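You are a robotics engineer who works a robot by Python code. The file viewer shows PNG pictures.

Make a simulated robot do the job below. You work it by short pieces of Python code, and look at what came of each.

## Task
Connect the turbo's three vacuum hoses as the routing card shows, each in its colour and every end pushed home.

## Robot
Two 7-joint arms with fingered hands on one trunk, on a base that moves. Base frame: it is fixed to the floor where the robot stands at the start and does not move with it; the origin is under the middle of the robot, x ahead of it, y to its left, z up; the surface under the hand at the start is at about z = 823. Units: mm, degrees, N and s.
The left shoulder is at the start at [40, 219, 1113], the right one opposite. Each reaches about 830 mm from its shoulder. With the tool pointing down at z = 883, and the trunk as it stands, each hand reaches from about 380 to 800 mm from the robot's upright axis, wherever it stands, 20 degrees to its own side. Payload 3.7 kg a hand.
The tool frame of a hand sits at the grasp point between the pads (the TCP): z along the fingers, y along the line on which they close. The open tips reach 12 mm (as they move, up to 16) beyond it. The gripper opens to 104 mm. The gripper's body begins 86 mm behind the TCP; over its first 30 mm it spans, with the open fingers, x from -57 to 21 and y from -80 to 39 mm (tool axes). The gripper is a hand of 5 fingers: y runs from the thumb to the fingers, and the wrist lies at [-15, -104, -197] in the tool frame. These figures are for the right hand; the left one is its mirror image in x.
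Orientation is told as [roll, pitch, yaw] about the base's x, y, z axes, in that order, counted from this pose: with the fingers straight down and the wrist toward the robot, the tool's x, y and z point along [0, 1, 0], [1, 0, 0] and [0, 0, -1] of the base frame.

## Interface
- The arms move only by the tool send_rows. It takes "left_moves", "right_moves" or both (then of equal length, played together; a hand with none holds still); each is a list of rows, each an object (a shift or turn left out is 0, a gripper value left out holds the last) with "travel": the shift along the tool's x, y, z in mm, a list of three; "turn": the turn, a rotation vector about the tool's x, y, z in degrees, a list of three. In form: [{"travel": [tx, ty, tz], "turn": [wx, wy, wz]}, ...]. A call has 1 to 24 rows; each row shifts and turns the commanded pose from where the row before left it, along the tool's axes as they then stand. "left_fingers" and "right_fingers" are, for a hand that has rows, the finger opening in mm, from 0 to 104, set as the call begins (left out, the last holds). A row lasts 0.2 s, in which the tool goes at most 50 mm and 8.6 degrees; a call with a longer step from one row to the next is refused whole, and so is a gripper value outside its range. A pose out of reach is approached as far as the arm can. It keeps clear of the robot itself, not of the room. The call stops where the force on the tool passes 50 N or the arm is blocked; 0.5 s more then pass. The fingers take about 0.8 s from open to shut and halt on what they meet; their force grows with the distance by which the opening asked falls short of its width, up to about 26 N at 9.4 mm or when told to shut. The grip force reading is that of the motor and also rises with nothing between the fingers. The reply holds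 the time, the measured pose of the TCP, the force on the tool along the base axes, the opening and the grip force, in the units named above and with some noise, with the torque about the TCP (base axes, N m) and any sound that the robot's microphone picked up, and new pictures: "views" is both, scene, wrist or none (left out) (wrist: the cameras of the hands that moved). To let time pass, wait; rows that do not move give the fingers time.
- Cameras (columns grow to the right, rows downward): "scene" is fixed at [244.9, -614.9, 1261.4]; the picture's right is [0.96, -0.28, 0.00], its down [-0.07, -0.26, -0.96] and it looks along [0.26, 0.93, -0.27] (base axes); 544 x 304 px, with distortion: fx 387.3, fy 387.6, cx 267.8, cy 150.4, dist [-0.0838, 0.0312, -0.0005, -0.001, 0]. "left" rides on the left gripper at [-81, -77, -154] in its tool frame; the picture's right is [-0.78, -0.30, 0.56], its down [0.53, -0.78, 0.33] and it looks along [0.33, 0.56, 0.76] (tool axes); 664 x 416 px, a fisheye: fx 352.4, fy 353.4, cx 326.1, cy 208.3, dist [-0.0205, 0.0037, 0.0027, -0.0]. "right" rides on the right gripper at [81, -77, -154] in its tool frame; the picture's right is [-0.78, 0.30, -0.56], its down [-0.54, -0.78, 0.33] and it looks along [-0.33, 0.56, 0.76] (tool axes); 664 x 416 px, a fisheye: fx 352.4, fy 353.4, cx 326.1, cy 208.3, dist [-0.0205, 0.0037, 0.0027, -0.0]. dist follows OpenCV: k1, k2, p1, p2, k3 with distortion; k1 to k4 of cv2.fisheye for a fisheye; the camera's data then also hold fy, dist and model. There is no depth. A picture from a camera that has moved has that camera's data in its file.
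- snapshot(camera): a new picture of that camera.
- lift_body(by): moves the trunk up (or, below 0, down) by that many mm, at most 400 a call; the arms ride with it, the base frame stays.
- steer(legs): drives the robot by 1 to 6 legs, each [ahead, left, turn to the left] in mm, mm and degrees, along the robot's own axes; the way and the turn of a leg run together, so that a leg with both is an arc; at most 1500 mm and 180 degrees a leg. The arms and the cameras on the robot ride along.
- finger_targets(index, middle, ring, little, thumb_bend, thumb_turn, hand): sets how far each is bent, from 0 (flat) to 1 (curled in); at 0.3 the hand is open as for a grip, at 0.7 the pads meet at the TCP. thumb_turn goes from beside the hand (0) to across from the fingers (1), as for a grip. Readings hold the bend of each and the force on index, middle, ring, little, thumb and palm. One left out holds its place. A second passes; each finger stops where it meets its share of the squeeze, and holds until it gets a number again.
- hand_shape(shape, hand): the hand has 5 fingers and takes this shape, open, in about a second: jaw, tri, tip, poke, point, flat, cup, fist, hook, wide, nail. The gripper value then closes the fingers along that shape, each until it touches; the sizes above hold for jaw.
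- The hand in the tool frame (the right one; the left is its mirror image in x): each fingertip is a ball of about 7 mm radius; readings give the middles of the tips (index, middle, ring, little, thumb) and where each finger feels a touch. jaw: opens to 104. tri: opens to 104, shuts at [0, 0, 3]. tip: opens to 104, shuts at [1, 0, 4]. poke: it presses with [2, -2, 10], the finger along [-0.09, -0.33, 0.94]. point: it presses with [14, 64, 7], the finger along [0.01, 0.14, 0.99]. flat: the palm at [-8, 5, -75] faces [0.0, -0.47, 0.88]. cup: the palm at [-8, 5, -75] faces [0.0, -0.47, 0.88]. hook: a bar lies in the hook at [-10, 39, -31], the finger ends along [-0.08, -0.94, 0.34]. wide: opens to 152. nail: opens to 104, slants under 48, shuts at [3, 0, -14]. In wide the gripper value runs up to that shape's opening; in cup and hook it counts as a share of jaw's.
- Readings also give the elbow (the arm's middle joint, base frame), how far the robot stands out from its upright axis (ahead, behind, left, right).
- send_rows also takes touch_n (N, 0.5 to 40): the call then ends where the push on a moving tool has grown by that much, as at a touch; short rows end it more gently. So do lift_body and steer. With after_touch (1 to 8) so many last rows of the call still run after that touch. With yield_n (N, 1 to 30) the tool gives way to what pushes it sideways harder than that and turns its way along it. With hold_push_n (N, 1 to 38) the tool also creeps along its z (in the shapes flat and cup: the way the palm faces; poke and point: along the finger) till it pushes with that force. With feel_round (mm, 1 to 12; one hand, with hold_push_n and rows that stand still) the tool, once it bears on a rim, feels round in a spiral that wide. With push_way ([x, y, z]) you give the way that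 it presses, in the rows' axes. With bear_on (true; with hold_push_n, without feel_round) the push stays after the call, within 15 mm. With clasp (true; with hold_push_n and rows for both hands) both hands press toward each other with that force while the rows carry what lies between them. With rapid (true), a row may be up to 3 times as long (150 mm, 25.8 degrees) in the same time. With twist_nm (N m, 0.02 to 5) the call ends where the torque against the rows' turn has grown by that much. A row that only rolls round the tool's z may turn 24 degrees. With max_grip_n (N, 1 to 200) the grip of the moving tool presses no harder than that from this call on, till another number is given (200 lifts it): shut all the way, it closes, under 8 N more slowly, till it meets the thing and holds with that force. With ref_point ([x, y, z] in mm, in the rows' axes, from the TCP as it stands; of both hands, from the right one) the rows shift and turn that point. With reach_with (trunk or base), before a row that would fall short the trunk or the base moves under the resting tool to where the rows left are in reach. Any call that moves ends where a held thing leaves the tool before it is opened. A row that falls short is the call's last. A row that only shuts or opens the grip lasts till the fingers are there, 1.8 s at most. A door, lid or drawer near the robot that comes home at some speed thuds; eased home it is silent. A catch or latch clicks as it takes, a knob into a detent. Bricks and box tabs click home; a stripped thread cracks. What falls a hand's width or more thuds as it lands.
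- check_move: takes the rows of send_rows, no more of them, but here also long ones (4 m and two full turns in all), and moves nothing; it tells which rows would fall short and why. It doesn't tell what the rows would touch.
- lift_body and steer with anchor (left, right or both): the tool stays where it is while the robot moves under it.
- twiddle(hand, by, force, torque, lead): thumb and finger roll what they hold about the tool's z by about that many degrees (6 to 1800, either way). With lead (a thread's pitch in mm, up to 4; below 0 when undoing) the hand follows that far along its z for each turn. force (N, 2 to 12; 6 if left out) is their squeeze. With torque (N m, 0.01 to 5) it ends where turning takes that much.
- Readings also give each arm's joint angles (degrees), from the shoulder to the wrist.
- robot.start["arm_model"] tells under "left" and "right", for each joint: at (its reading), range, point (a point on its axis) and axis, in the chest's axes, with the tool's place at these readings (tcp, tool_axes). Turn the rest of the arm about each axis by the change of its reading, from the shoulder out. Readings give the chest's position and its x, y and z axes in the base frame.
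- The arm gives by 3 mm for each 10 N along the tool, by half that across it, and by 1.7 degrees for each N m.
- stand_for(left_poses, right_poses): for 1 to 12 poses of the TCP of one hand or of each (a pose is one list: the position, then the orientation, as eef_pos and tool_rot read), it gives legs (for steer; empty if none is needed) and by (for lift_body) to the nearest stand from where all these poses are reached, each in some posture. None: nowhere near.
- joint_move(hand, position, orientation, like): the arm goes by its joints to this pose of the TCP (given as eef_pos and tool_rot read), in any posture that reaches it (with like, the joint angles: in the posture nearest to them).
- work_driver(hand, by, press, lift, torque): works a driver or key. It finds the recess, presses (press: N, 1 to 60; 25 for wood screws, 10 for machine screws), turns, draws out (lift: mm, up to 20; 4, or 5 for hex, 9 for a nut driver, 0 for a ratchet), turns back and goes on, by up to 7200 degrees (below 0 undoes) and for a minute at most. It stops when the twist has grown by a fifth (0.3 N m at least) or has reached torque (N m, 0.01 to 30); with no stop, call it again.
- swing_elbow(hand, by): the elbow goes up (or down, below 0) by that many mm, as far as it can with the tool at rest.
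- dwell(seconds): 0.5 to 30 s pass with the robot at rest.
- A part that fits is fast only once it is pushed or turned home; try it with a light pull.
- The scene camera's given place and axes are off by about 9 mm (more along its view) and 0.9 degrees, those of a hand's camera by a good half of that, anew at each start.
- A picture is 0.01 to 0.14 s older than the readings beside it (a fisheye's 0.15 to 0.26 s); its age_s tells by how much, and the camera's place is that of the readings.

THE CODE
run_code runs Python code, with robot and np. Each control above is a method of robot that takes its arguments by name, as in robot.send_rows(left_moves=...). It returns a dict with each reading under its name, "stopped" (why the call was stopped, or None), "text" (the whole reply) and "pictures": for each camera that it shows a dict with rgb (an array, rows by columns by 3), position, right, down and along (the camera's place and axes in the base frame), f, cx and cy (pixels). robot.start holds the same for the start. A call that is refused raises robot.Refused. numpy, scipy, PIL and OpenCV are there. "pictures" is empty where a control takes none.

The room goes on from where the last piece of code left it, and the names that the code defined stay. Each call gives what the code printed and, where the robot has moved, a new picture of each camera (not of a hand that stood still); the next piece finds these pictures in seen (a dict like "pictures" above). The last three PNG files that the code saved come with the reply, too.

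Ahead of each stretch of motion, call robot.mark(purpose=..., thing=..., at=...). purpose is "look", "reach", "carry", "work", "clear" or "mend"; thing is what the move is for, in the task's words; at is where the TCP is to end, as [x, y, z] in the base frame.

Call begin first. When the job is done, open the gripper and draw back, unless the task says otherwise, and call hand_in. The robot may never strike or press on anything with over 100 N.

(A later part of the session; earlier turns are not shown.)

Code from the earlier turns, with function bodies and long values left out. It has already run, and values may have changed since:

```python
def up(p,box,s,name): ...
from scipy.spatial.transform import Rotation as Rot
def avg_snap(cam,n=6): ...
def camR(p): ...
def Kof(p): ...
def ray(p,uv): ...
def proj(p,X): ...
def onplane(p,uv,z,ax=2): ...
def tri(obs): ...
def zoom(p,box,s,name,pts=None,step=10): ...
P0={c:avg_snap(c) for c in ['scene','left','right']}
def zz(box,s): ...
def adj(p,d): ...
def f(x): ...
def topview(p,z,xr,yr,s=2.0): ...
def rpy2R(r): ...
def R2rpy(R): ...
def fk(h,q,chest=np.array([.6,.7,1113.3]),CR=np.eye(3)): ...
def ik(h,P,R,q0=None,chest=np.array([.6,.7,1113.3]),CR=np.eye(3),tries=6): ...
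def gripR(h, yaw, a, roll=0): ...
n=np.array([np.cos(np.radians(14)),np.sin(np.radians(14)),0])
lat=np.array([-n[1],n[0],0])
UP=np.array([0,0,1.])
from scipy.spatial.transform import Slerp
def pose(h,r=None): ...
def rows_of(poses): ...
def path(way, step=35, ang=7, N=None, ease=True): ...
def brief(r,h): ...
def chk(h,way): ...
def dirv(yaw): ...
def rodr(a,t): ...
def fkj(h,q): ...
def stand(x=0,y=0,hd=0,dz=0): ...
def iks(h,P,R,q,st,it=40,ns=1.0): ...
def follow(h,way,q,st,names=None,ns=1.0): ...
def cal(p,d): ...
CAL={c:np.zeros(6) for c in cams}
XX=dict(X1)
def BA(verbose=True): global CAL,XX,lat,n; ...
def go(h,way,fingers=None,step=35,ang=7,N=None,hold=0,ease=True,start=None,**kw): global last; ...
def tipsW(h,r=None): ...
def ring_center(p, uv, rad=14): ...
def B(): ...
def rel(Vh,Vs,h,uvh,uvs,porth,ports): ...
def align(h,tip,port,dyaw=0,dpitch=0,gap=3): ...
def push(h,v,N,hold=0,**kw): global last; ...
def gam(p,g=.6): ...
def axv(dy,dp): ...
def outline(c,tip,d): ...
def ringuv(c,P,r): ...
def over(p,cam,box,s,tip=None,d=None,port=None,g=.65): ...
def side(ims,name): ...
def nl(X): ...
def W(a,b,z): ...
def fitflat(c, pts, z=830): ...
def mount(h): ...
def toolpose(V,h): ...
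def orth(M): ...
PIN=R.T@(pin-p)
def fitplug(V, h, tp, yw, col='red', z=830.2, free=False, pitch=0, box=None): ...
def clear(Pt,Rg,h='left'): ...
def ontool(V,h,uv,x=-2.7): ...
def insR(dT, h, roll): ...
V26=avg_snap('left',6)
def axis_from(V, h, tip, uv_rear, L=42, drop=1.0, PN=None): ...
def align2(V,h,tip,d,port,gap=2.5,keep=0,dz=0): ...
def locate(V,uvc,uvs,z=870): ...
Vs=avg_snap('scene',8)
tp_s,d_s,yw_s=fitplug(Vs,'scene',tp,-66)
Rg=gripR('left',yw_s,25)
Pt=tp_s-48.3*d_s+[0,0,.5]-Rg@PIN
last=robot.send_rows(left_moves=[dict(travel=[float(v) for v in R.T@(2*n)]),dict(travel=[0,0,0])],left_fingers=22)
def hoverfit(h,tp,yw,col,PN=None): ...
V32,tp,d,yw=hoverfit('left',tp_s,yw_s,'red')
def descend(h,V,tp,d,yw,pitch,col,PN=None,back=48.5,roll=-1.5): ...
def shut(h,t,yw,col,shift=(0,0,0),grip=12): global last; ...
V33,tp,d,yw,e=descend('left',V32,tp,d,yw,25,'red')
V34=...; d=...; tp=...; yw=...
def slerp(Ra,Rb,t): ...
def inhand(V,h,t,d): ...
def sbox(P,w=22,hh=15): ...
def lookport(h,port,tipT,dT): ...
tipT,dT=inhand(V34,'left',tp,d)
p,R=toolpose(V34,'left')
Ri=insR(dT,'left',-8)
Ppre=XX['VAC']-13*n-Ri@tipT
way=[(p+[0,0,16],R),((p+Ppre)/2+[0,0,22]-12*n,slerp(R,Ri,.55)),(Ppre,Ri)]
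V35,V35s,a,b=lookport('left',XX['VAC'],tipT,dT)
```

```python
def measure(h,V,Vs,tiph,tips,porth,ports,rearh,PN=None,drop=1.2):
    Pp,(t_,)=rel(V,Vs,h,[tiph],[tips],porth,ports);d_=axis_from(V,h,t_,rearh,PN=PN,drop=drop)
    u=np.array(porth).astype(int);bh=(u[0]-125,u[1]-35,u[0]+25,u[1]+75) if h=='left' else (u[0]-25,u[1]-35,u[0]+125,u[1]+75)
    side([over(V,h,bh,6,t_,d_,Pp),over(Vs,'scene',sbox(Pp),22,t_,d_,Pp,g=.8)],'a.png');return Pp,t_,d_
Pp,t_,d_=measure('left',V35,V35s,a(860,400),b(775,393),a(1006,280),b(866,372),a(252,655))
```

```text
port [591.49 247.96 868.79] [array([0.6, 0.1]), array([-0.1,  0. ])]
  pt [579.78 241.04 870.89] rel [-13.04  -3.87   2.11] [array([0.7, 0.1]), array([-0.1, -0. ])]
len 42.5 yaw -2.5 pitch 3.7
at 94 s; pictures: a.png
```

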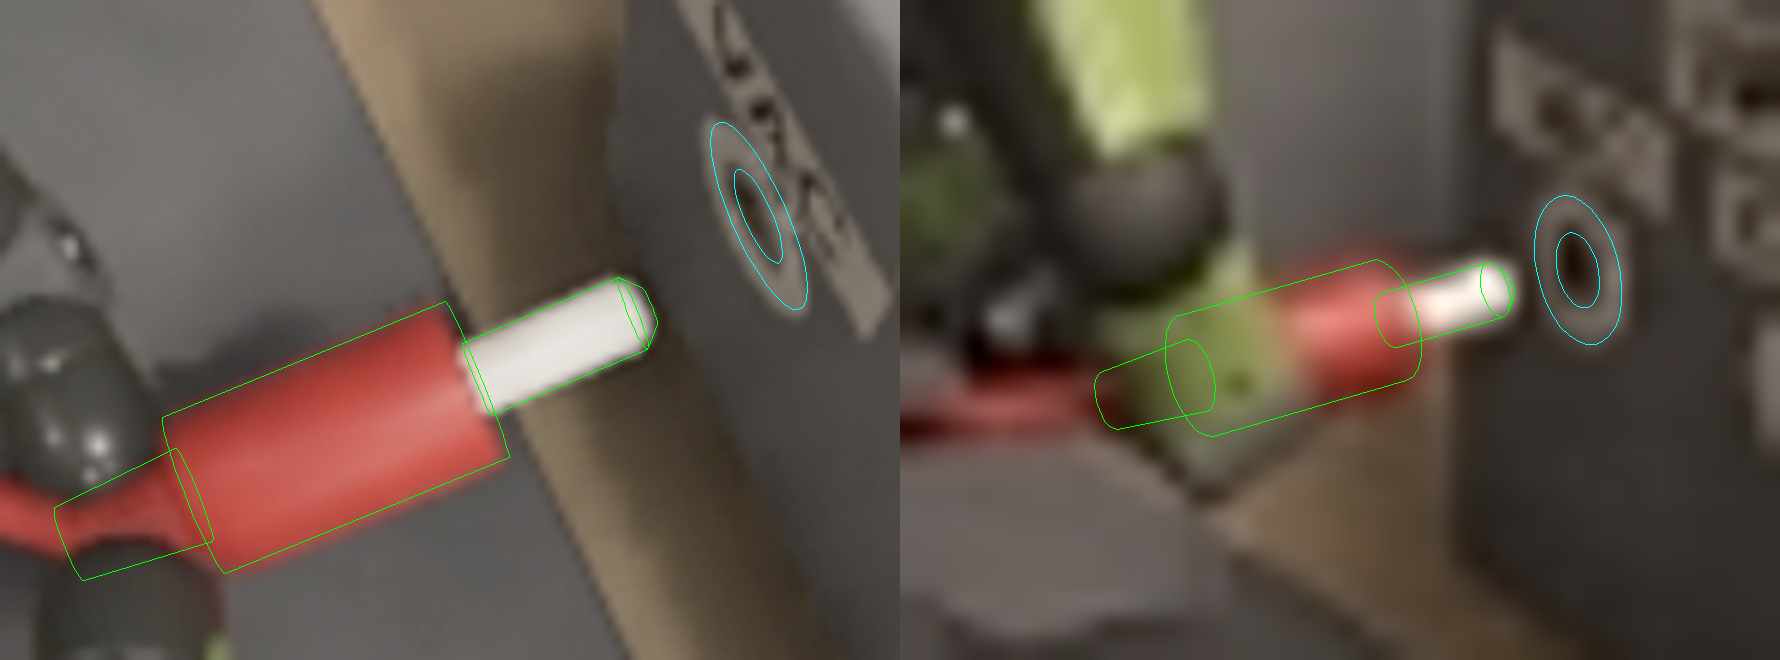

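```python
def tomouth(h,V,t_,d_,Pp,gap=2.5,keep=1,dz=0):
    p,R=toolpose(V,h);tipT=R.T@(t_-p);dT=R.T@d_
    st,tg=align2(V,h,t_,d_,Pp,gap,keep=keep,dz=dz);go(h,[tg],start=st,N=3,hold=2)
    V=avg_snap(h,6);Vs=avg_snap('scene',12);p,R=toolpose(V,h);t=p+R@tipT;print('by camera place',B()@(t-Pp))
    u=proj(cal(V,CAL[h]),Pp).round().astype(int);bh=(u[0]-60,u[1]-30,u[0]+20,u[1]+45) if h=='left' else (u[0]-20,u[1]-30,u[0]+60,u[1]+45)
    bs=sbox(Pp,14,11);bs=(bs[0]+4,bs[1],bs[2]+4,bs[3])
    zoom(gam(V),bh,12,'a.png',pts=proj(cal(V,CAL[h]),[Pp,t]));zoom(gam(Vs,.8),bs,40,'b.png',step=2,pts=proj(cal(Vs,CAL['scene']),[Pp,Pp-10*n,Pp-20*n]));return V,Vs,zz(bh,12),zz(bs,40),tipT,dT
robot.mark(purpose="work",thing="red hose end into VAC",at=[float(v) for v in XX['VAC']-32*n+[0,0,-14]])
V36,V36s,a,b,tipT,dT=tomouth('left',V35,t_,d_,Pp)
```

```text
t 95.5 stopped None | pos [543.3, 237.8, 855.4] rot [-22.3, 7.8, 104.0] F [-0.3, 0.1, -0.6] M [-0.01, -0.02, -0.01] w 0.1 g 5.8
   q [94.6, 32.6, -107.9, 94.0, -112.9, 99.3, -5.3] elbow [316.2, 375.5, 1122.3] ff [5.4, 0.1, 0.0, 0.0, 6.3, 0.0] tips [-4.1, 5.1, -13.2] [-2.9, -12.5, -14.4]
    left_mean force [0.4, -0.07, -0.15]
    left_touch [[-4.5, 0.0, -11.9], None, None, None, [-2.6, -8.2, -13.5]]
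    right_mean force [0.41, 0.0, -0.07]
    left joints allow a turn about the tool's z of [80.0, -200.0]
by camera place [-2.56  0.6   0.78]
at 96 s; pictures: scene, left, a.png, b.png
```

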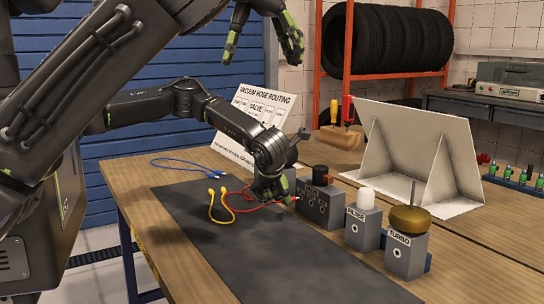

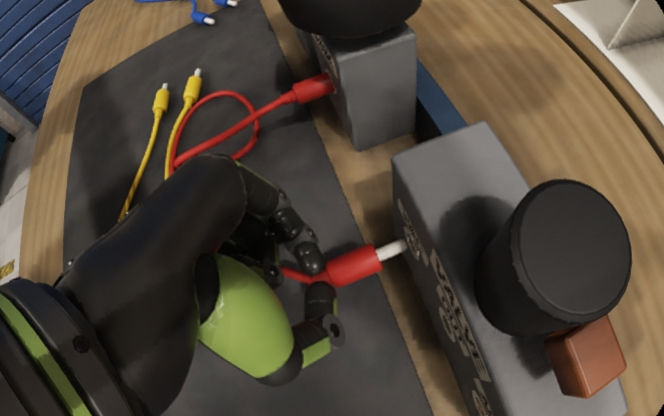

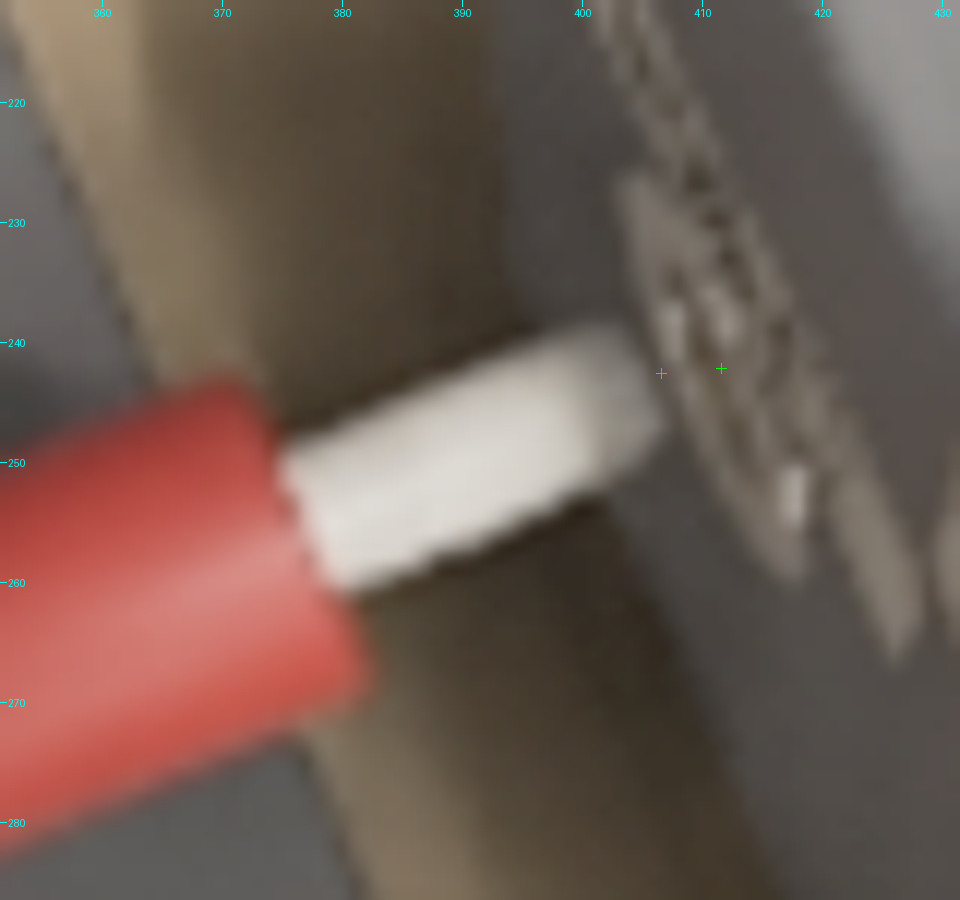

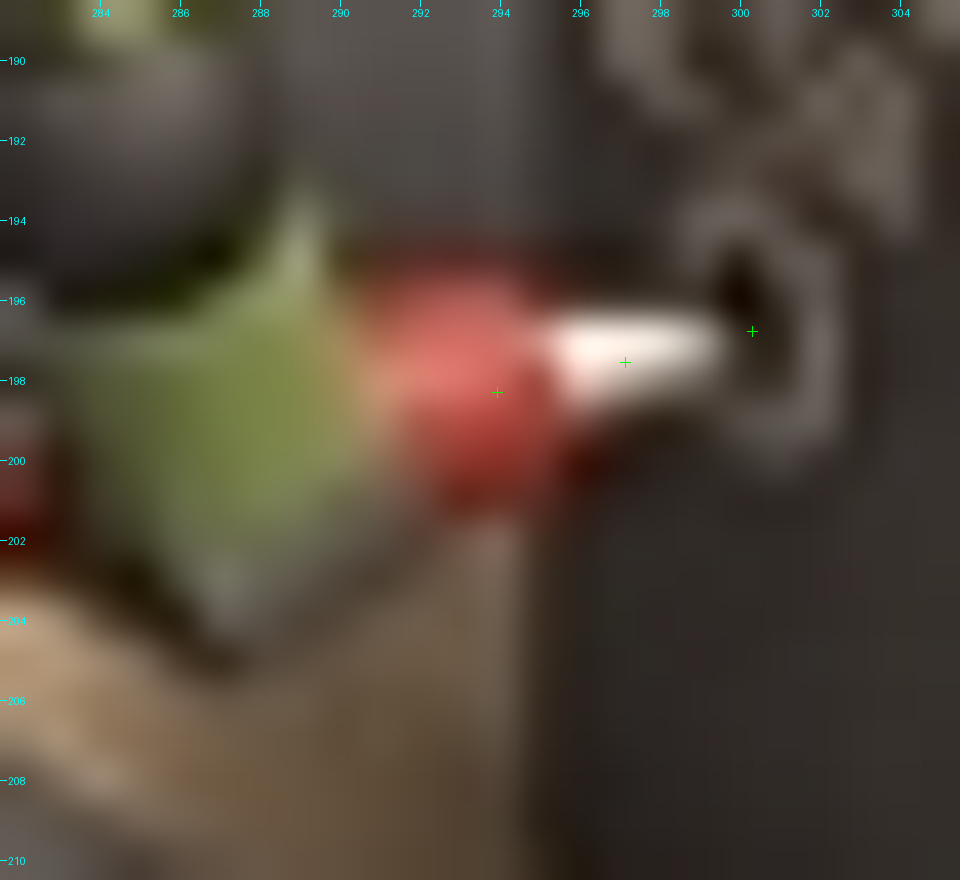

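```python
def enter(h,dl=0,dz=0,dist=10):
    global last
    p,R=pose(h)
    rows=[dict(travel=[float(x) for x in R.T@(dl*lat+dz*UP+.8*n)])]+[dict(travel=[float(x) for x in R.T@((dist-.8)/7*n)])]*7
    last=robot.send_rows(**{h+'_moves':rows},touch_n=8);brief(last,h);F=B()@last[h+'_force'];print('moved',B()@(pose(h)[0]-p),'F',F);return last['stopped'] is None,F
def seat(h,F,dist=24,peak=24,dl=0):
    global last
    p,R=pose(h);N=12
    rows=[dict(travel=[float(x) for x in R.T@((dist*n+2*UP+dl*lat)/N)])]*N
    last=robot.send_rows(**{h+'_moves':rows},touch_n=float(peak+F[0]));brief(last,h);F=B()@last[h+'_force'];print('moved',B()@(pose(h)[0]-p),'F',F);return last.get('heard'),F
def peek(h,port):
    V=avg_snap(h,4);Vs=avg_snap('scene',8)
    bh=(280,200,440,320) if h=='left' else (210,200,370,320)
    side([over(V,h,bh,6),over(Vs,'scene',sbox(port),24,g=.8)],'a.png');return V,Vs
ok,F=enter('left',-1.0,-.2)
V37,V37s=peek('left',XX['VAC'])
```

```text
t 97.6 stopped None | pos [551.0, 240.6, 854.1] rot [-22.3, 7.8, 104.0] F [-4.2, 0.7, -2.3] M [-0.04, 0.03, 0.08] w 0.1 g 10.0
   q [94.3, 31.9, -107.9, 91.7, -113.0, 98.5, -6.8] elbow [318.2, 369.4, 1123.2] ff [17.6, 0.0, 0.0, 0.0, 6.4, 0.0] tips [-6.7, 4.3, -12.8] [-4.1, -13.3, -13.8]
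    left_touch [[-9.2, -0.6, -8.2], None, None, None, [-4.6, -7.8, -13.8]]
    left joints allow a turn about the tool's z of [80.0, -200.0]
moved [ 8.15  0.84 -1.3 ] F [-3.9  1.7 -2.3]
at 98 s; pictures: scene, left, a.png
```

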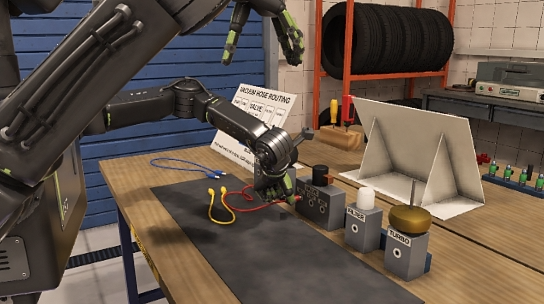

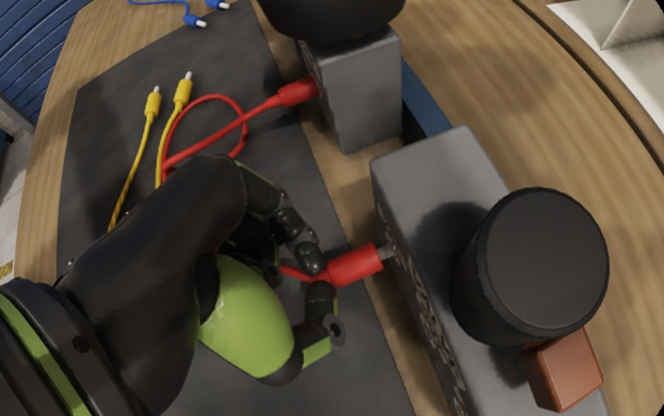

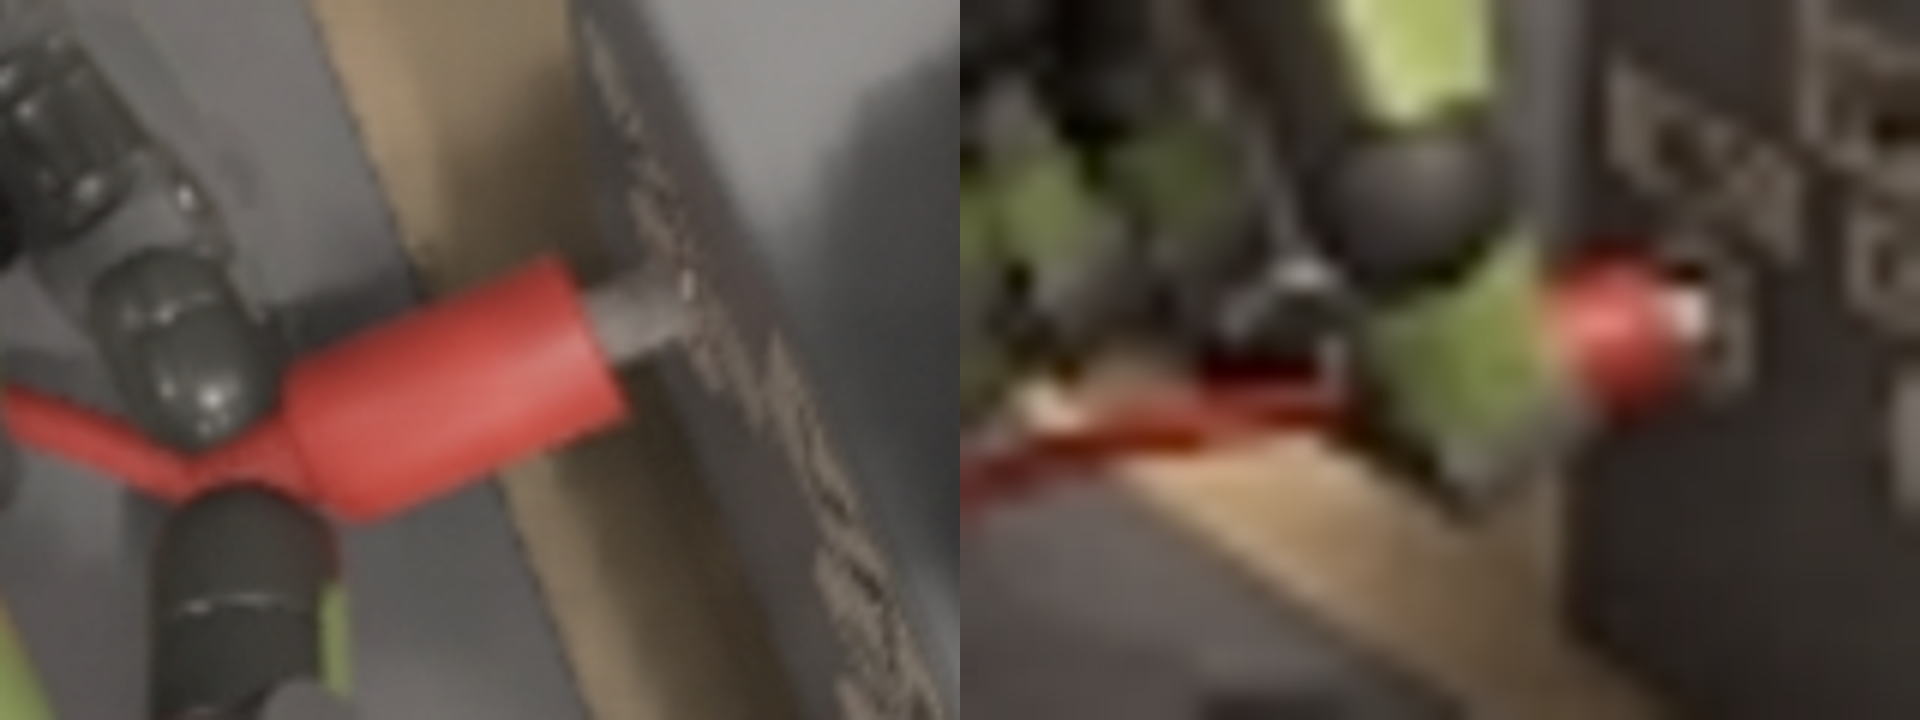

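```python
def seat(h,F,dist=24,peak=24,dl=0,dz=1.5):
    global last
    p,R=pose(h);N=12
    rows=[dict(travel=[float(x) for x in R.T@((dist*n+dz*UP+dl*lat)/N)])]*N
    last=robot.send_rows(**{h+'_moves':rows},touch_n=float(peak+F[0]));brief(last,h);F=B()@last[h+'_force'];print('moved',B()@(pose(h)[0]-p),'F',F);return last.get('heard'),F
hd,F=seat('left',F,dist=23,peak=25,dl=.3,dz=.8)
V38,V38s=peek('left',XX['VAC'])
```

```text
t 101.1 stopped stopped in row 12 (left hand): the force on the tool changed by as much as was asked; the commanded pose now lies on the row's line, as far along as the tool got | pos [561.6, 242.5, 854.1] rot [-22.0, 7.7, 103.7] F [-6.8, -1.2, 0.5] M [-0.01, -0.09, 0.01] w 0.1 g 11.8
   q [94.2, 31.2, -107.8, 88.6, -113.0, 97.7, -9.4] elbow [322.2, 366.6, 1122.2] ff [14.0, 0.0, 0.0, 0.0, 11.3, 0.0] tips [-4.2, 3.7, -14.1] [-2.1, -12.7, -14.8]
    left_touch [[-4.5, -0.6, -11.4], None, None, None, [-1.9, -7.8, -13.8]]
    left joints allow a turn about the tool's z of [90.0, -210.0]
    heard snap
    stopped in row 12 (left hand) the force on the tool changed by as much as was asked; the commanded pose now lies on the row's line, as far along as the tool got
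moved [10.74 -0.74  0.  ] F [-6.89  0.49  0.5 ]
at 101 s; pictures: scene, left, a.png
```

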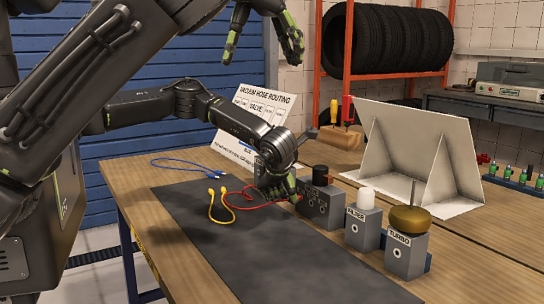

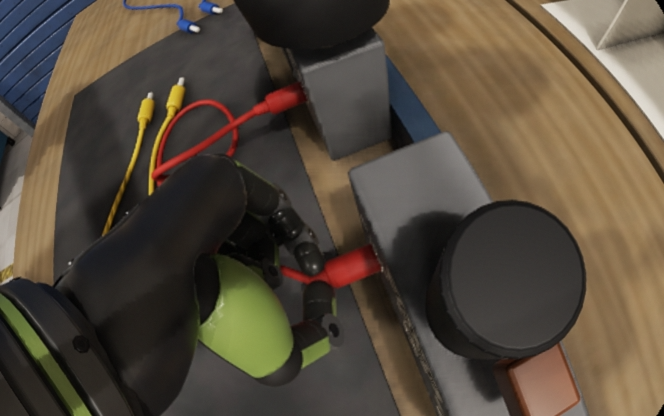

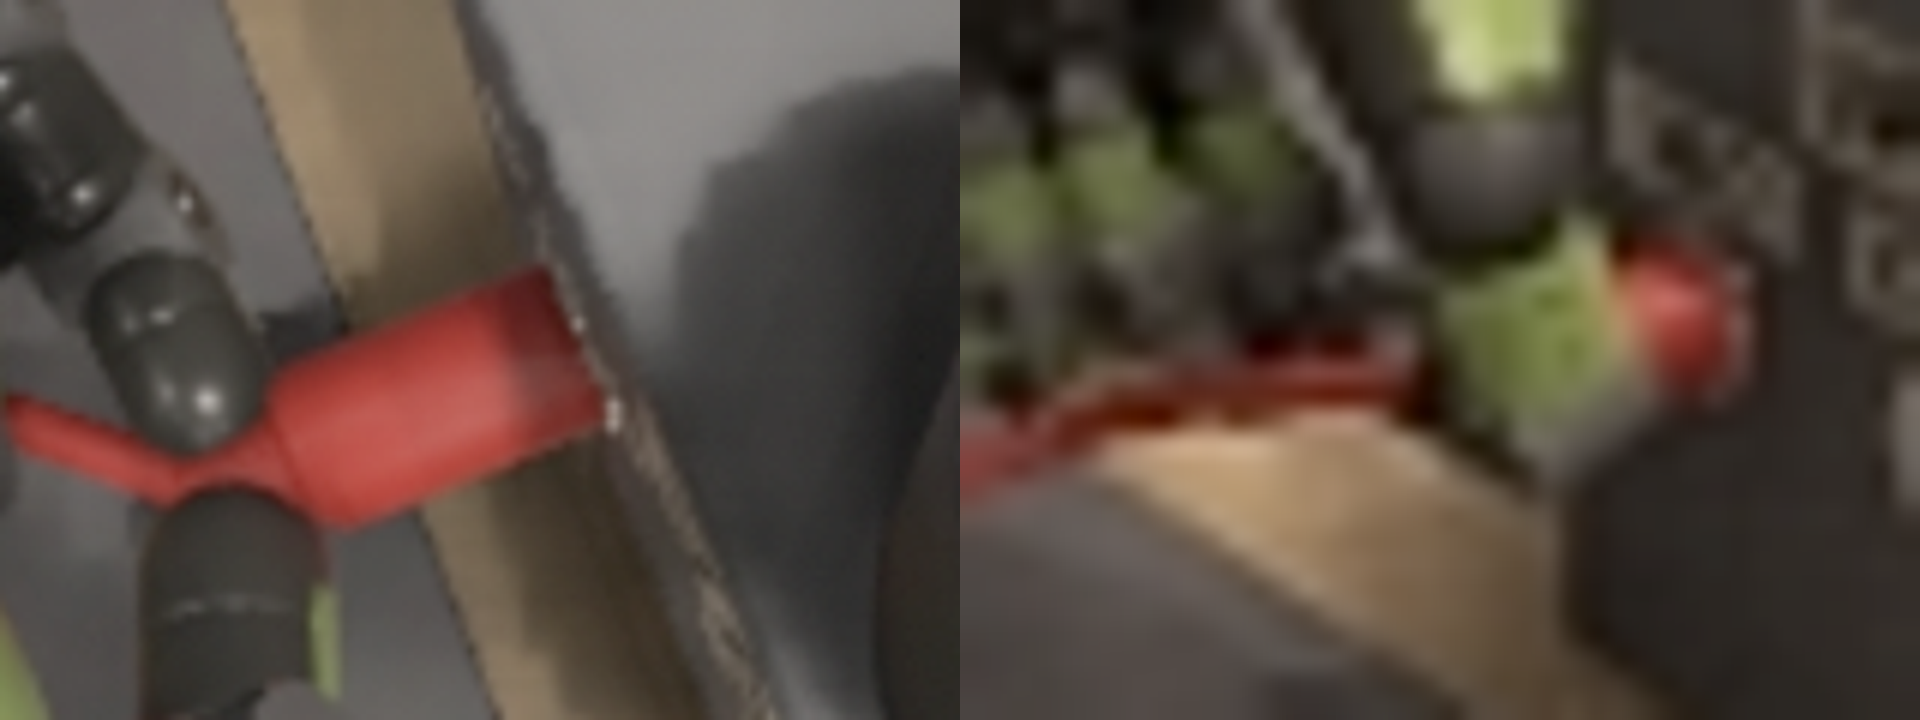

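```python
robot.mark(purpose="work",thing="light pull on red hose end at VAC",at=[float(v) for v in pose('left')[0]-5*n])
push('left',-6.5*n,4,hold=2)
V39,V39s=peek('left',XX['VAC'])
cs=cal(V39s,CAL['scene'])
cl=cal(V26,CAL['left'])
b1=onplane(cl,(278,44),830.2);b2=onplane(cl,(248,68),830.2);print(b1,b2)
b1=fitplug(V26,'left',b1,-47,'blue');b2=fitplug(V26,'left',b2,-47,'blue');print(b1,b2)
def gpose(h,t,d,yw,pitch=25,up=0,PN=None):
    Rg=gripR(h,yw,pitch);return t-48.5*d+[0,0,.5+up]-Rg@(PIN if PN is None else PN),Rg
def ipose(h,port,roll,gap=13,pitch=23,PN=None):
    Ri=gripR(h,14.08,pitch,roll);return XX[port]-(48.5+gap)*n-Ri@(PIN if PN is None else PN),Ri
p,R=pose('left')
way=[(p-30*n+[0,0,40],R),(np.array([450,420,930.]),gripR('left',-15,25)),gpose('left',*b1,up=18),gpose('left',*b1),(np.array([450,420,930.]),gripR('left',-15,25)),ipose('left','OUT',-8),ipose('left','OUT',-8,-28),(np.array([450,420,930.]),gripR('left',-15,25)),gpose('left',*b2),(np.array([450,420,930.]),gripR('left',-15,25)),ipose('left','TURBO',-35),ipose('left','TURBO',-35,-28)]
chk('left',way)
follow('left',[(p,R)]+way,last['left_joint angles'],stand())
```

```text
t 102.4 stopped None | pos [560.8, 242.2, 855.2] rot [-22.4, 8.1, 103.7] F [4.7, 0.6, 0.3] M [-0.02, 0.07, 0.01] w 0.1 g 12.1
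   q [94.3, 31.8, -107.7, 90.0, -113.3, 97.8, -8.3] elbow [319.4, 371.6, 1123.9] ff [9.4, 0.0, 0.0, 0.0, 10.1, 0.0] tips [-5.2, 3.9, -12.7] [-2.7, -12.6, -15.1]
    left_mean force [4.47, 0.99, 0.9]
    left_touch [[-4.7, -0.9, -12.1], None, None, None, [-3.5, -7.9, -13.3]]
    right_mean force [0.12, -0.31, 0.2]
    left joints allow a turn about the tool's z of [80.0, -210.0]
   F(n,lat,up) [ 4.58 -0.13  0.9 ] moved [-0.85 -0.1   1.1 ]
[456.68 587.24 830.2 ] [428.85 558.88 830.2 ]
(array([455.66, 587.03, 830.2 ]), array([ 0.7 , -0.71,  0.  ]), np.float64(-45.23919089760798)) (array([428.11, 561.84, 830.2 ]), array([ 0.75, -0.67,  0.  ]), np.float64(-41.826255625097424))
every row is in reach
left fingertips at the last pose, as now bent (base frame): [[649.0, -69.0, 865.0], [616.0, -61.0, 899.0], [599.0, -67.0, 899.0], [587.0, -71.0, 900.0], [650.0, -83.0, 876.0]]
   1 [ 102   33 -112   98 -107   99   -4] err 0 margin 16 elbow [ 312  376 1164]
   2 [ 104   82 -107  126 -134   86  -50] err 0 margin 18 elbow [ 103  529 1124]
   3 [  69   97  -92   85  -89   23 -137] err 0 margin 21 elbow [  24  535 1120]
   4 [  65   95  -92   83  -88   20 -137] err 0 margin 35 elbow [  31  536 1118]
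   5 [  70   82  -71  126 -136   90  -54] err 0 margin 18 elbow [ 102  529 1099]
   6 [  95   25 -110   90 -110   98   -1] err 0 margin 10 elbow [ 336  333 1134]
   7 [  96   21 -113   80 -108   93   -7] err 0 margin 19 elbow [ 341  317 1139]
   8 [ 102   82 -106  126 -134   86  -50] err 0 margin 18 elbow [ 103  530 1123]
   9 [  64  101  -94   96 -114   20 -108] err 0 margin 20 elbow [   2  533 1132]
   10 [  72   82  -74  126 -136   89  -53] err 0 margin 18 elbow [ 102  530 1101]
   11 [  89  -12 -101   46 -102   80   -2] err 0 margin 11 elbow [ 347  135 1103]
   12 [  86  -20  -99   22 -102   77  -18] err 0 margin 3 elbow [ 331   92 1091]
at 102 s; pictures: scene, a.png
```

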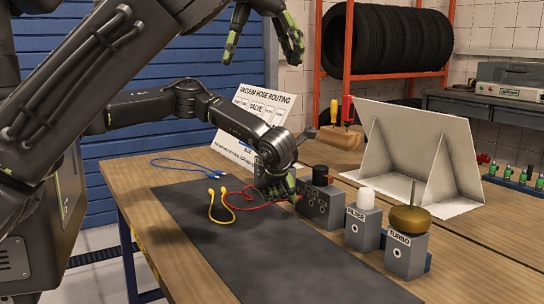

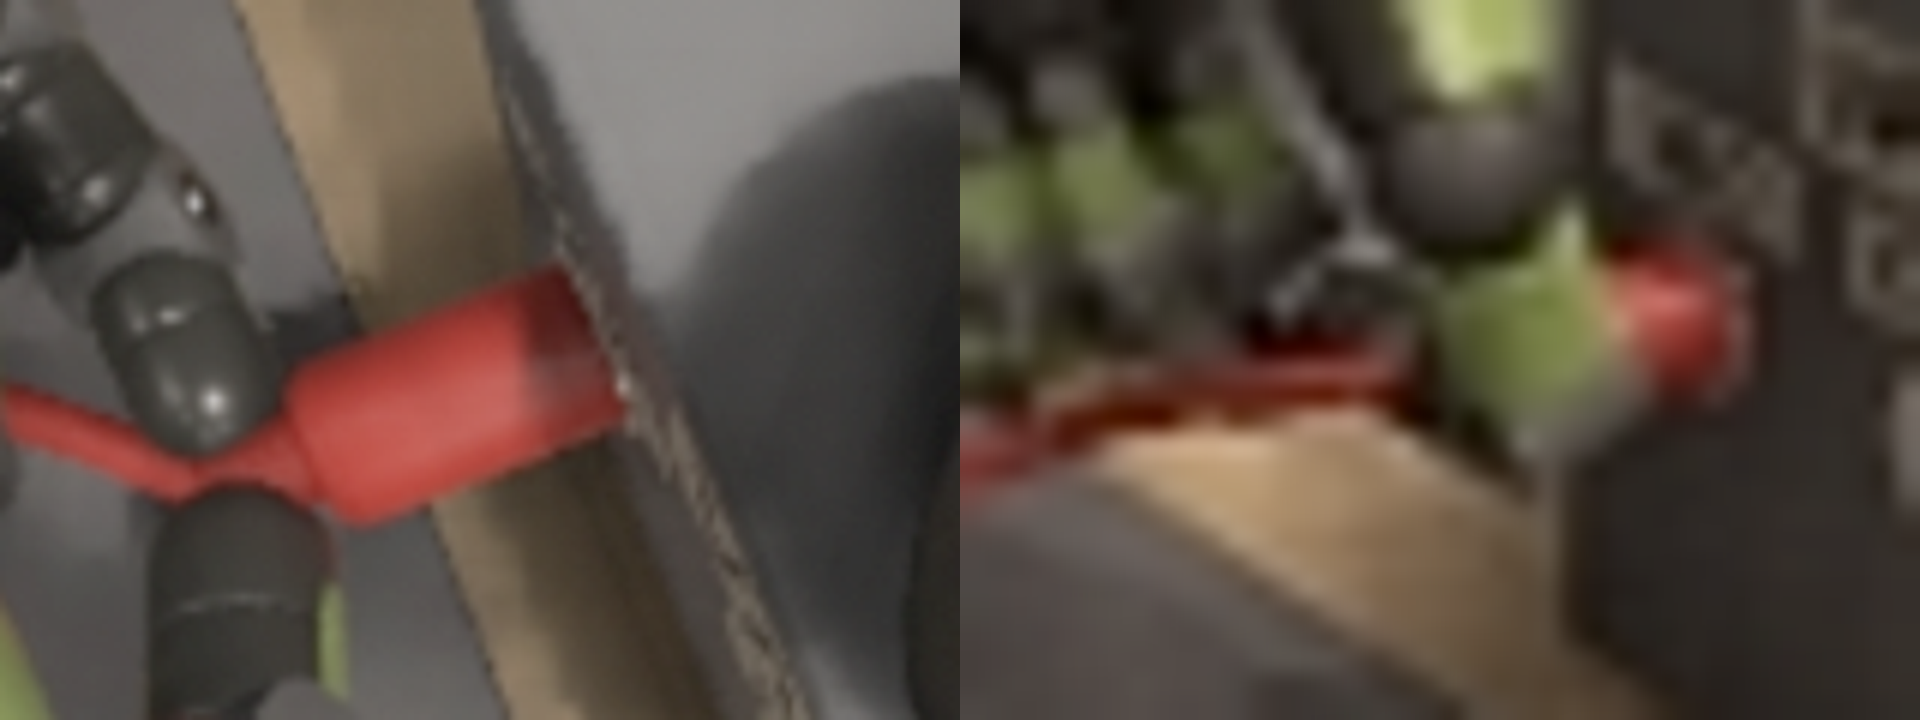

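```python
def release(h,name):
    global last
    p,R=pose(h);robot.mark(purpose="clear",thing=name,at=[float(v) for v in p-18*n+[0,0,28]])
    last=robot.send_rows(**{h+'_moves':[dict(travel=[float(v) for v in R.T@(2*n)]),dict(travel=[0,0,0])],h+'_fingers':22})
release('left',"red hose end at VAC")
p,R=pose('left')
way=[(p-20*n+[0,0,32],R),(np.array([455,410,915.]),gripR('left',-18,25)),gpose('left',*b2,up=22)]
robot.mark(purpose="reach",thing="blue hose, first end",at=[float(v) for v in gpose('left',*b2)[0]])
go('left',way,step=30,ang=6.5,hold=1)
V40,tp,d,yw=hoverfit('left',b2[0],b2[2],'blue')
zoom(V40,(100,0,480,200),4,'b.png',step=20)
```

```text
t 107.2 stopped None | pos [395.8, 592.1, 838.7] rot [-24.8, -0.3, 48.5] F [0.1, -0.7, 0.6] M [0.0, 0.02, 0.02] w 23.2 g 0.0
   q [103.9, 106.6, -117.1, 99.7, -113.6, 35.4, -118.2] elbow [-26.3, 530.4, 1080.2] ff [0.0, 0.0, 0.0, 0.1, 0.0, 0.1] tips [-1.9, 19.2, -13.7] [-1.5, -18.6, -14.8]
    left joints allow a turn about the tool's z of [10.0, -160.0]
plug [426.85 559.23 830.2 ] -45.785155298481165 pinch - collar [-3.8  -1.64 23.09]
at 107 s; pictures: scene, left, a.png, b.png
```

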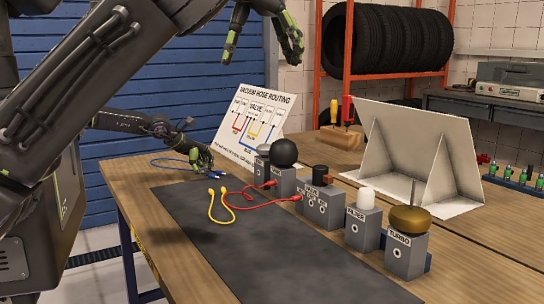

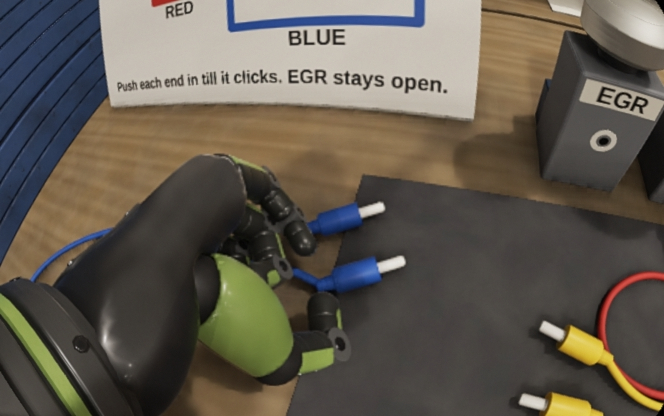

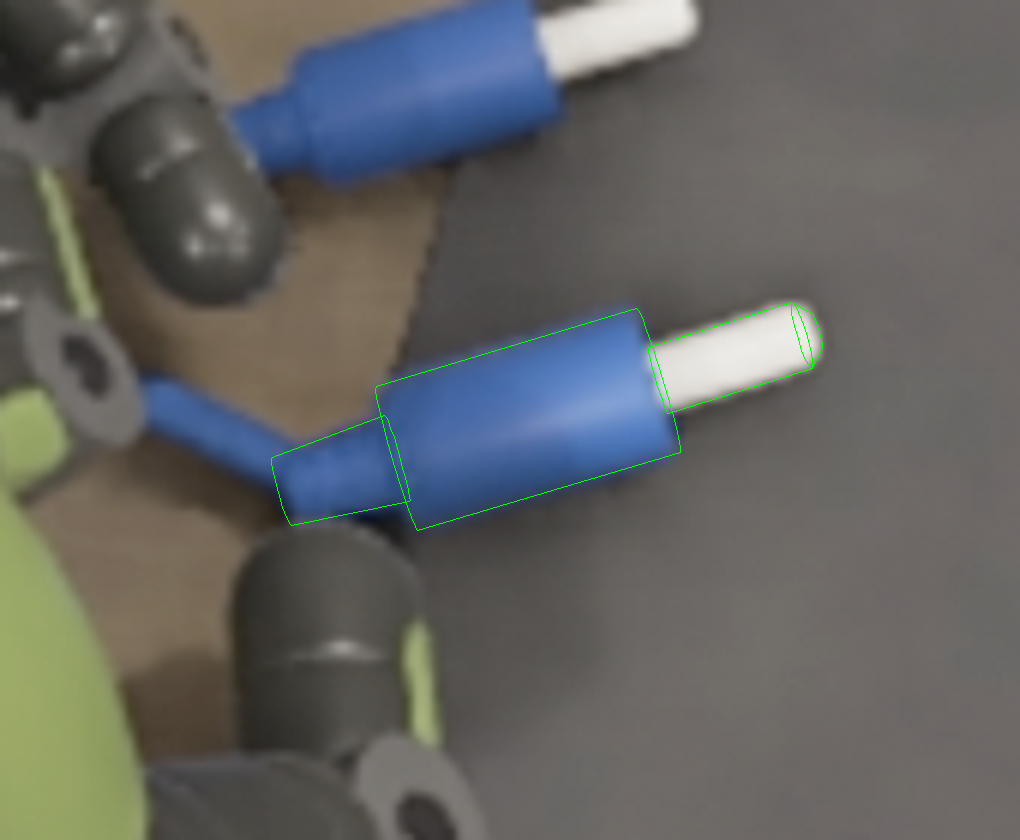

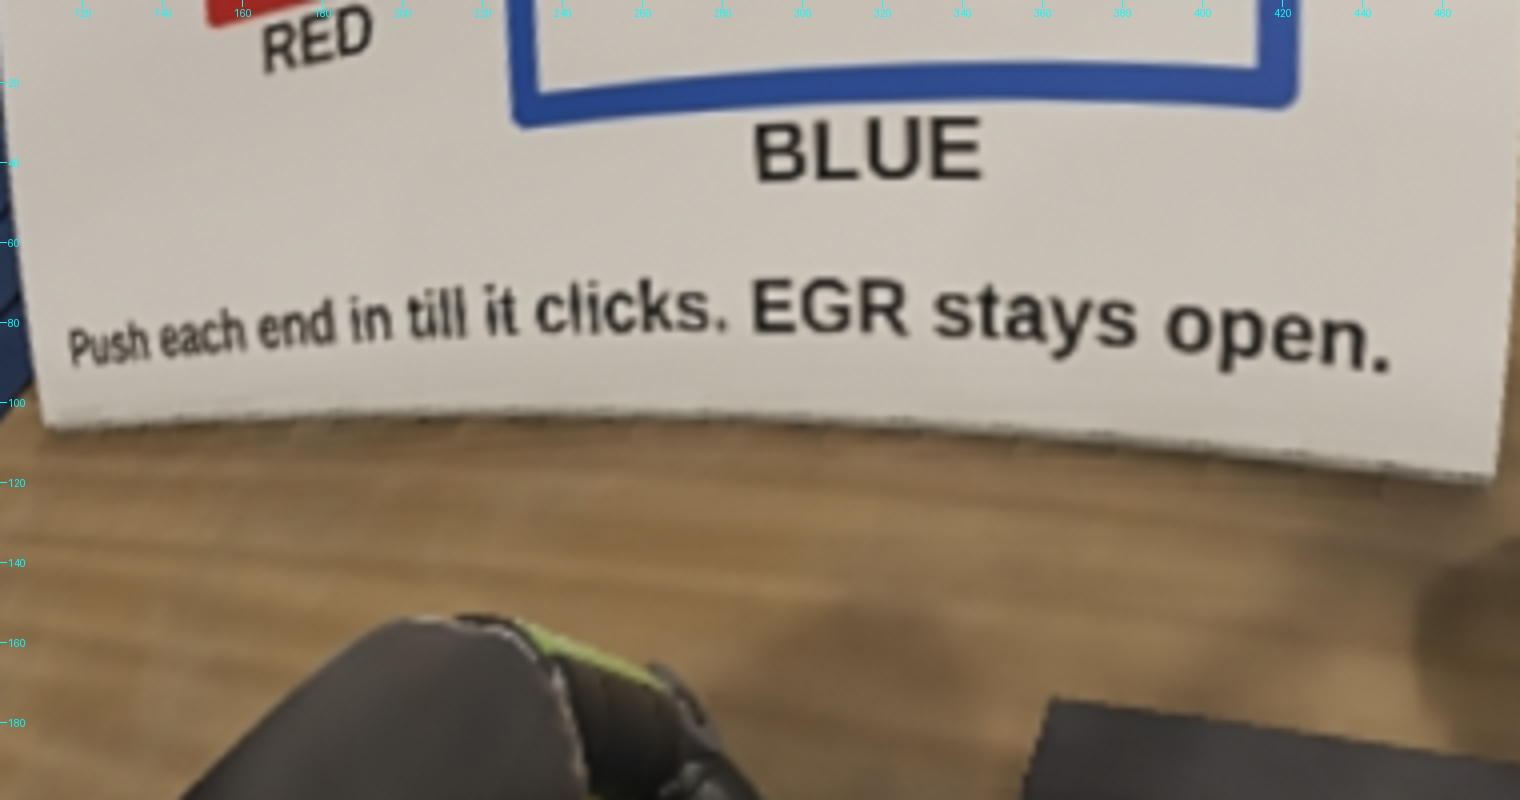

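```python
V41,tp,d,yw,e=descend('left',V40,tp,d,yw,25,'blue',back=48.0,roll=-1)
if abs(e[1])<3 and abs(e[0])<1.6 and 'left_touch' in last: V42,tp,d,yw=shut('left',tp,yw,'blue',shift=(0,e[1],0))
```

```text
t 109.8 stopped stopped in row 10 (left hand): the force on the tool changed by as much as was asked; the commanded pose now lies on the row's line, as far along as the tool got | pos [397.8, 593.4, 818.8] rot [-25.2, 0.6, 44.2] F [-0.8, -0.2, 0.8] M [0.05, -0.01, 0.0] w 23.1 g 0.1
   q [101.7, 104.0, -119.5, 94.5, -103.5, 29.5, -129.1] elbow [-14.8, 530.8, 1086.2] ff [1.8, 0.0, 0.1, 0.0, 0.0, 0.0] tips [-1.8, 18.2, -14.2] [-1.5, -18.6, -14.8]
    left_touch [[1.1, 34.7, -18.1], None, None, None, None]
    left joints allow a turn about the tool's z of [0.0, -150.0]
    stopped in row 10 (left hand) the force on the tool changed by as much as was asked; the commanded pose now lies on the row's line, as far along as the tool got
yaw -44.14025441167824 collar - pinch (tool) [0.19 1.16 3.42] pinch z 833.3901850147088
t 111.5 stopped None | pos [400.5, 593.6, 815.7] rot [-25.2, 0.7, 44.1] F [-0.4, -0.1, 2.2] M [0.03, 0.0, -0.01] w 1.9 g 7.7
   q [101.5, 103.4, -119.9, 93.9, -103.0, 28.7, -129.2] elbow [-12.0, 530.2, 1084.3] ff [7.2, 0.0, 0.0, 0.1, 11.3, 0.1] tips [-4.7, 4.9, -14.2] [-3.3, -11.6, -16.3]
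    left_mean force [-0.13, 0.04, 0.93]
    left_touch [[-4.8, 0.8, -12.5], None, None, None, [-3.0, -6.9, -13.6]]
    right_mean force [-0.14, -0.13, -0.18]
    left joints allow a turn about the tool's z of [0.0, -140.0]
yaw -43.39049170950078
at 111 s; pictures: scene, left, a.png, b.png
```

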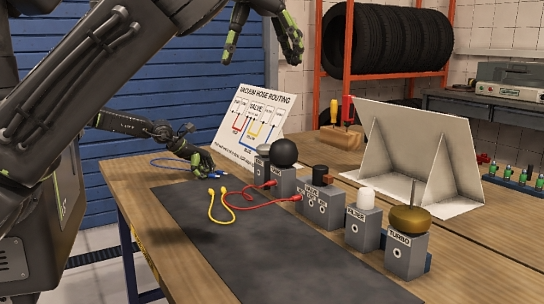

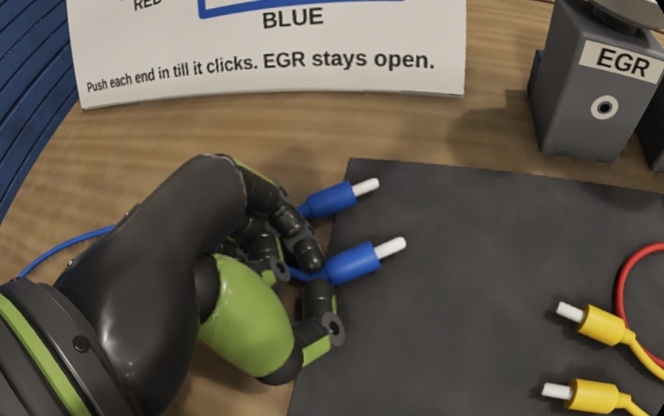

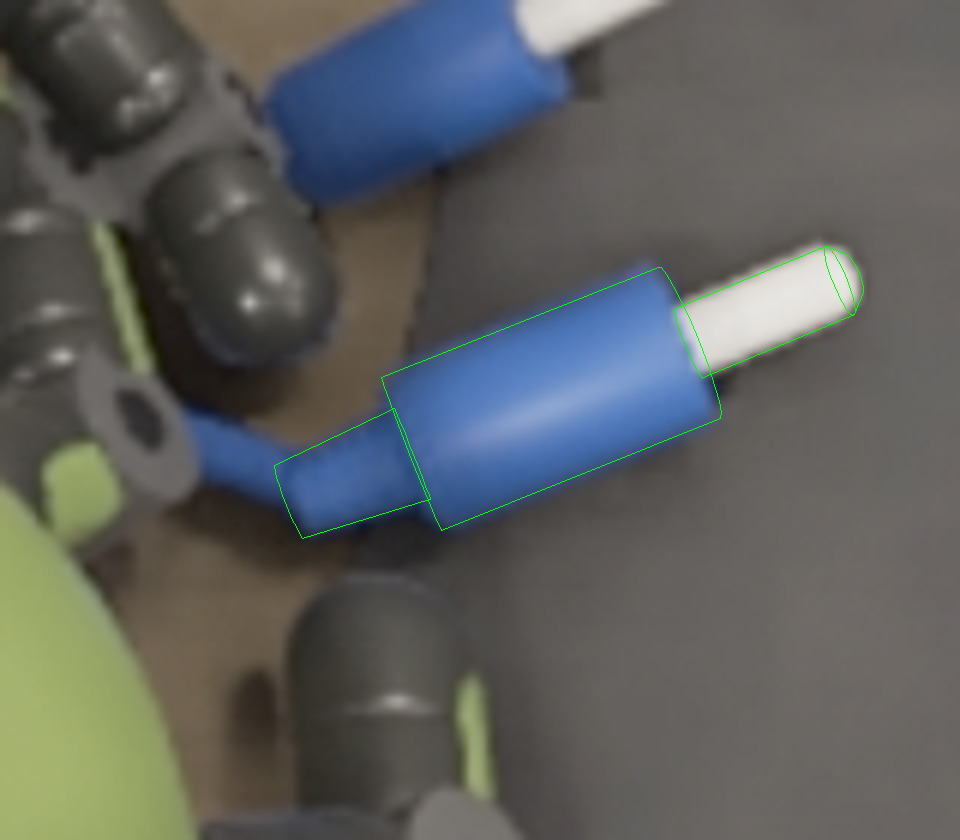

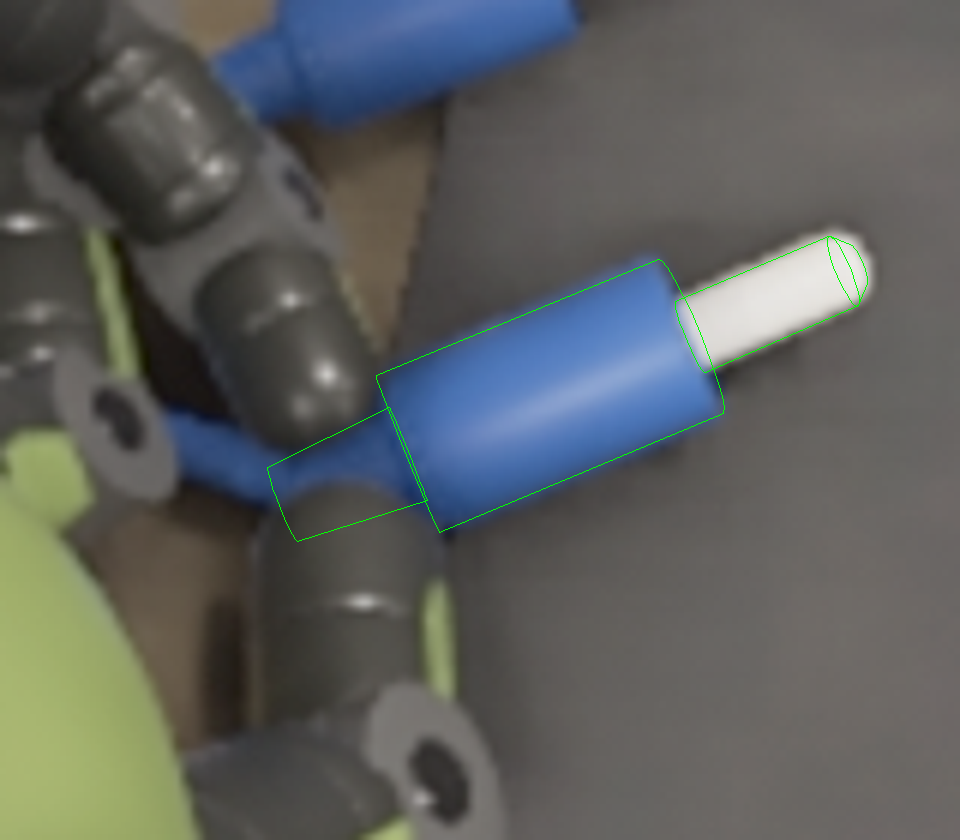

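```python
tipT,dT=inhand(V42,'left',tp,d);print(tipT,dT)
p,R=toolpose(V42,'left');Ri=insR(dT,'left',-10);Ppre=XX['OUT']-14*n-Ri@tipT
robot.mark(purpose="carry",thing="blue hose, first end to OUT",at=[float(v) for v in Ppre])
R1=rodr(UP,np.radians(12))@R
go('left',[(p+[0,0,22],R),(p+[2,-65,135],R1)],start=(p,R),step=20,ang=5)
V43=avg_snap('left',6);zoom(V43,(0,0,420,220),3.6,'b.png',step=20)
```

```text
[-48.04  -1.41   7.02] [-0.9   0.04  0.43]
t 113.9 stopped None | pos [401.0, 528.9, 952.0] rot [-25.3, 0.7, 56.4] F [-0.3, -0.5, -0.5] M [-0.01, -0.02, 0.02] w 1.0 g 5.1
   q [104.6, 106.0, -97.2, 116.4, -118.0, 63.9, -99.7] elbow [-26.6, 529.1, 1084.9] ff [4.9, 0.0, 0.0, 0.1, 5.3, 0.1] tips [-3.9, 5.7, -13.4] [-2.0, -11.8, -14.8]
    left_touch [[-4.2, 1.1, -10.3], None, None, None, [-3.1, -7.2, -14.4]]
    left joints allow a turn about the tool's z of [40.0, -310.0]
at 114 s; pictures: scene, left, b.png
```

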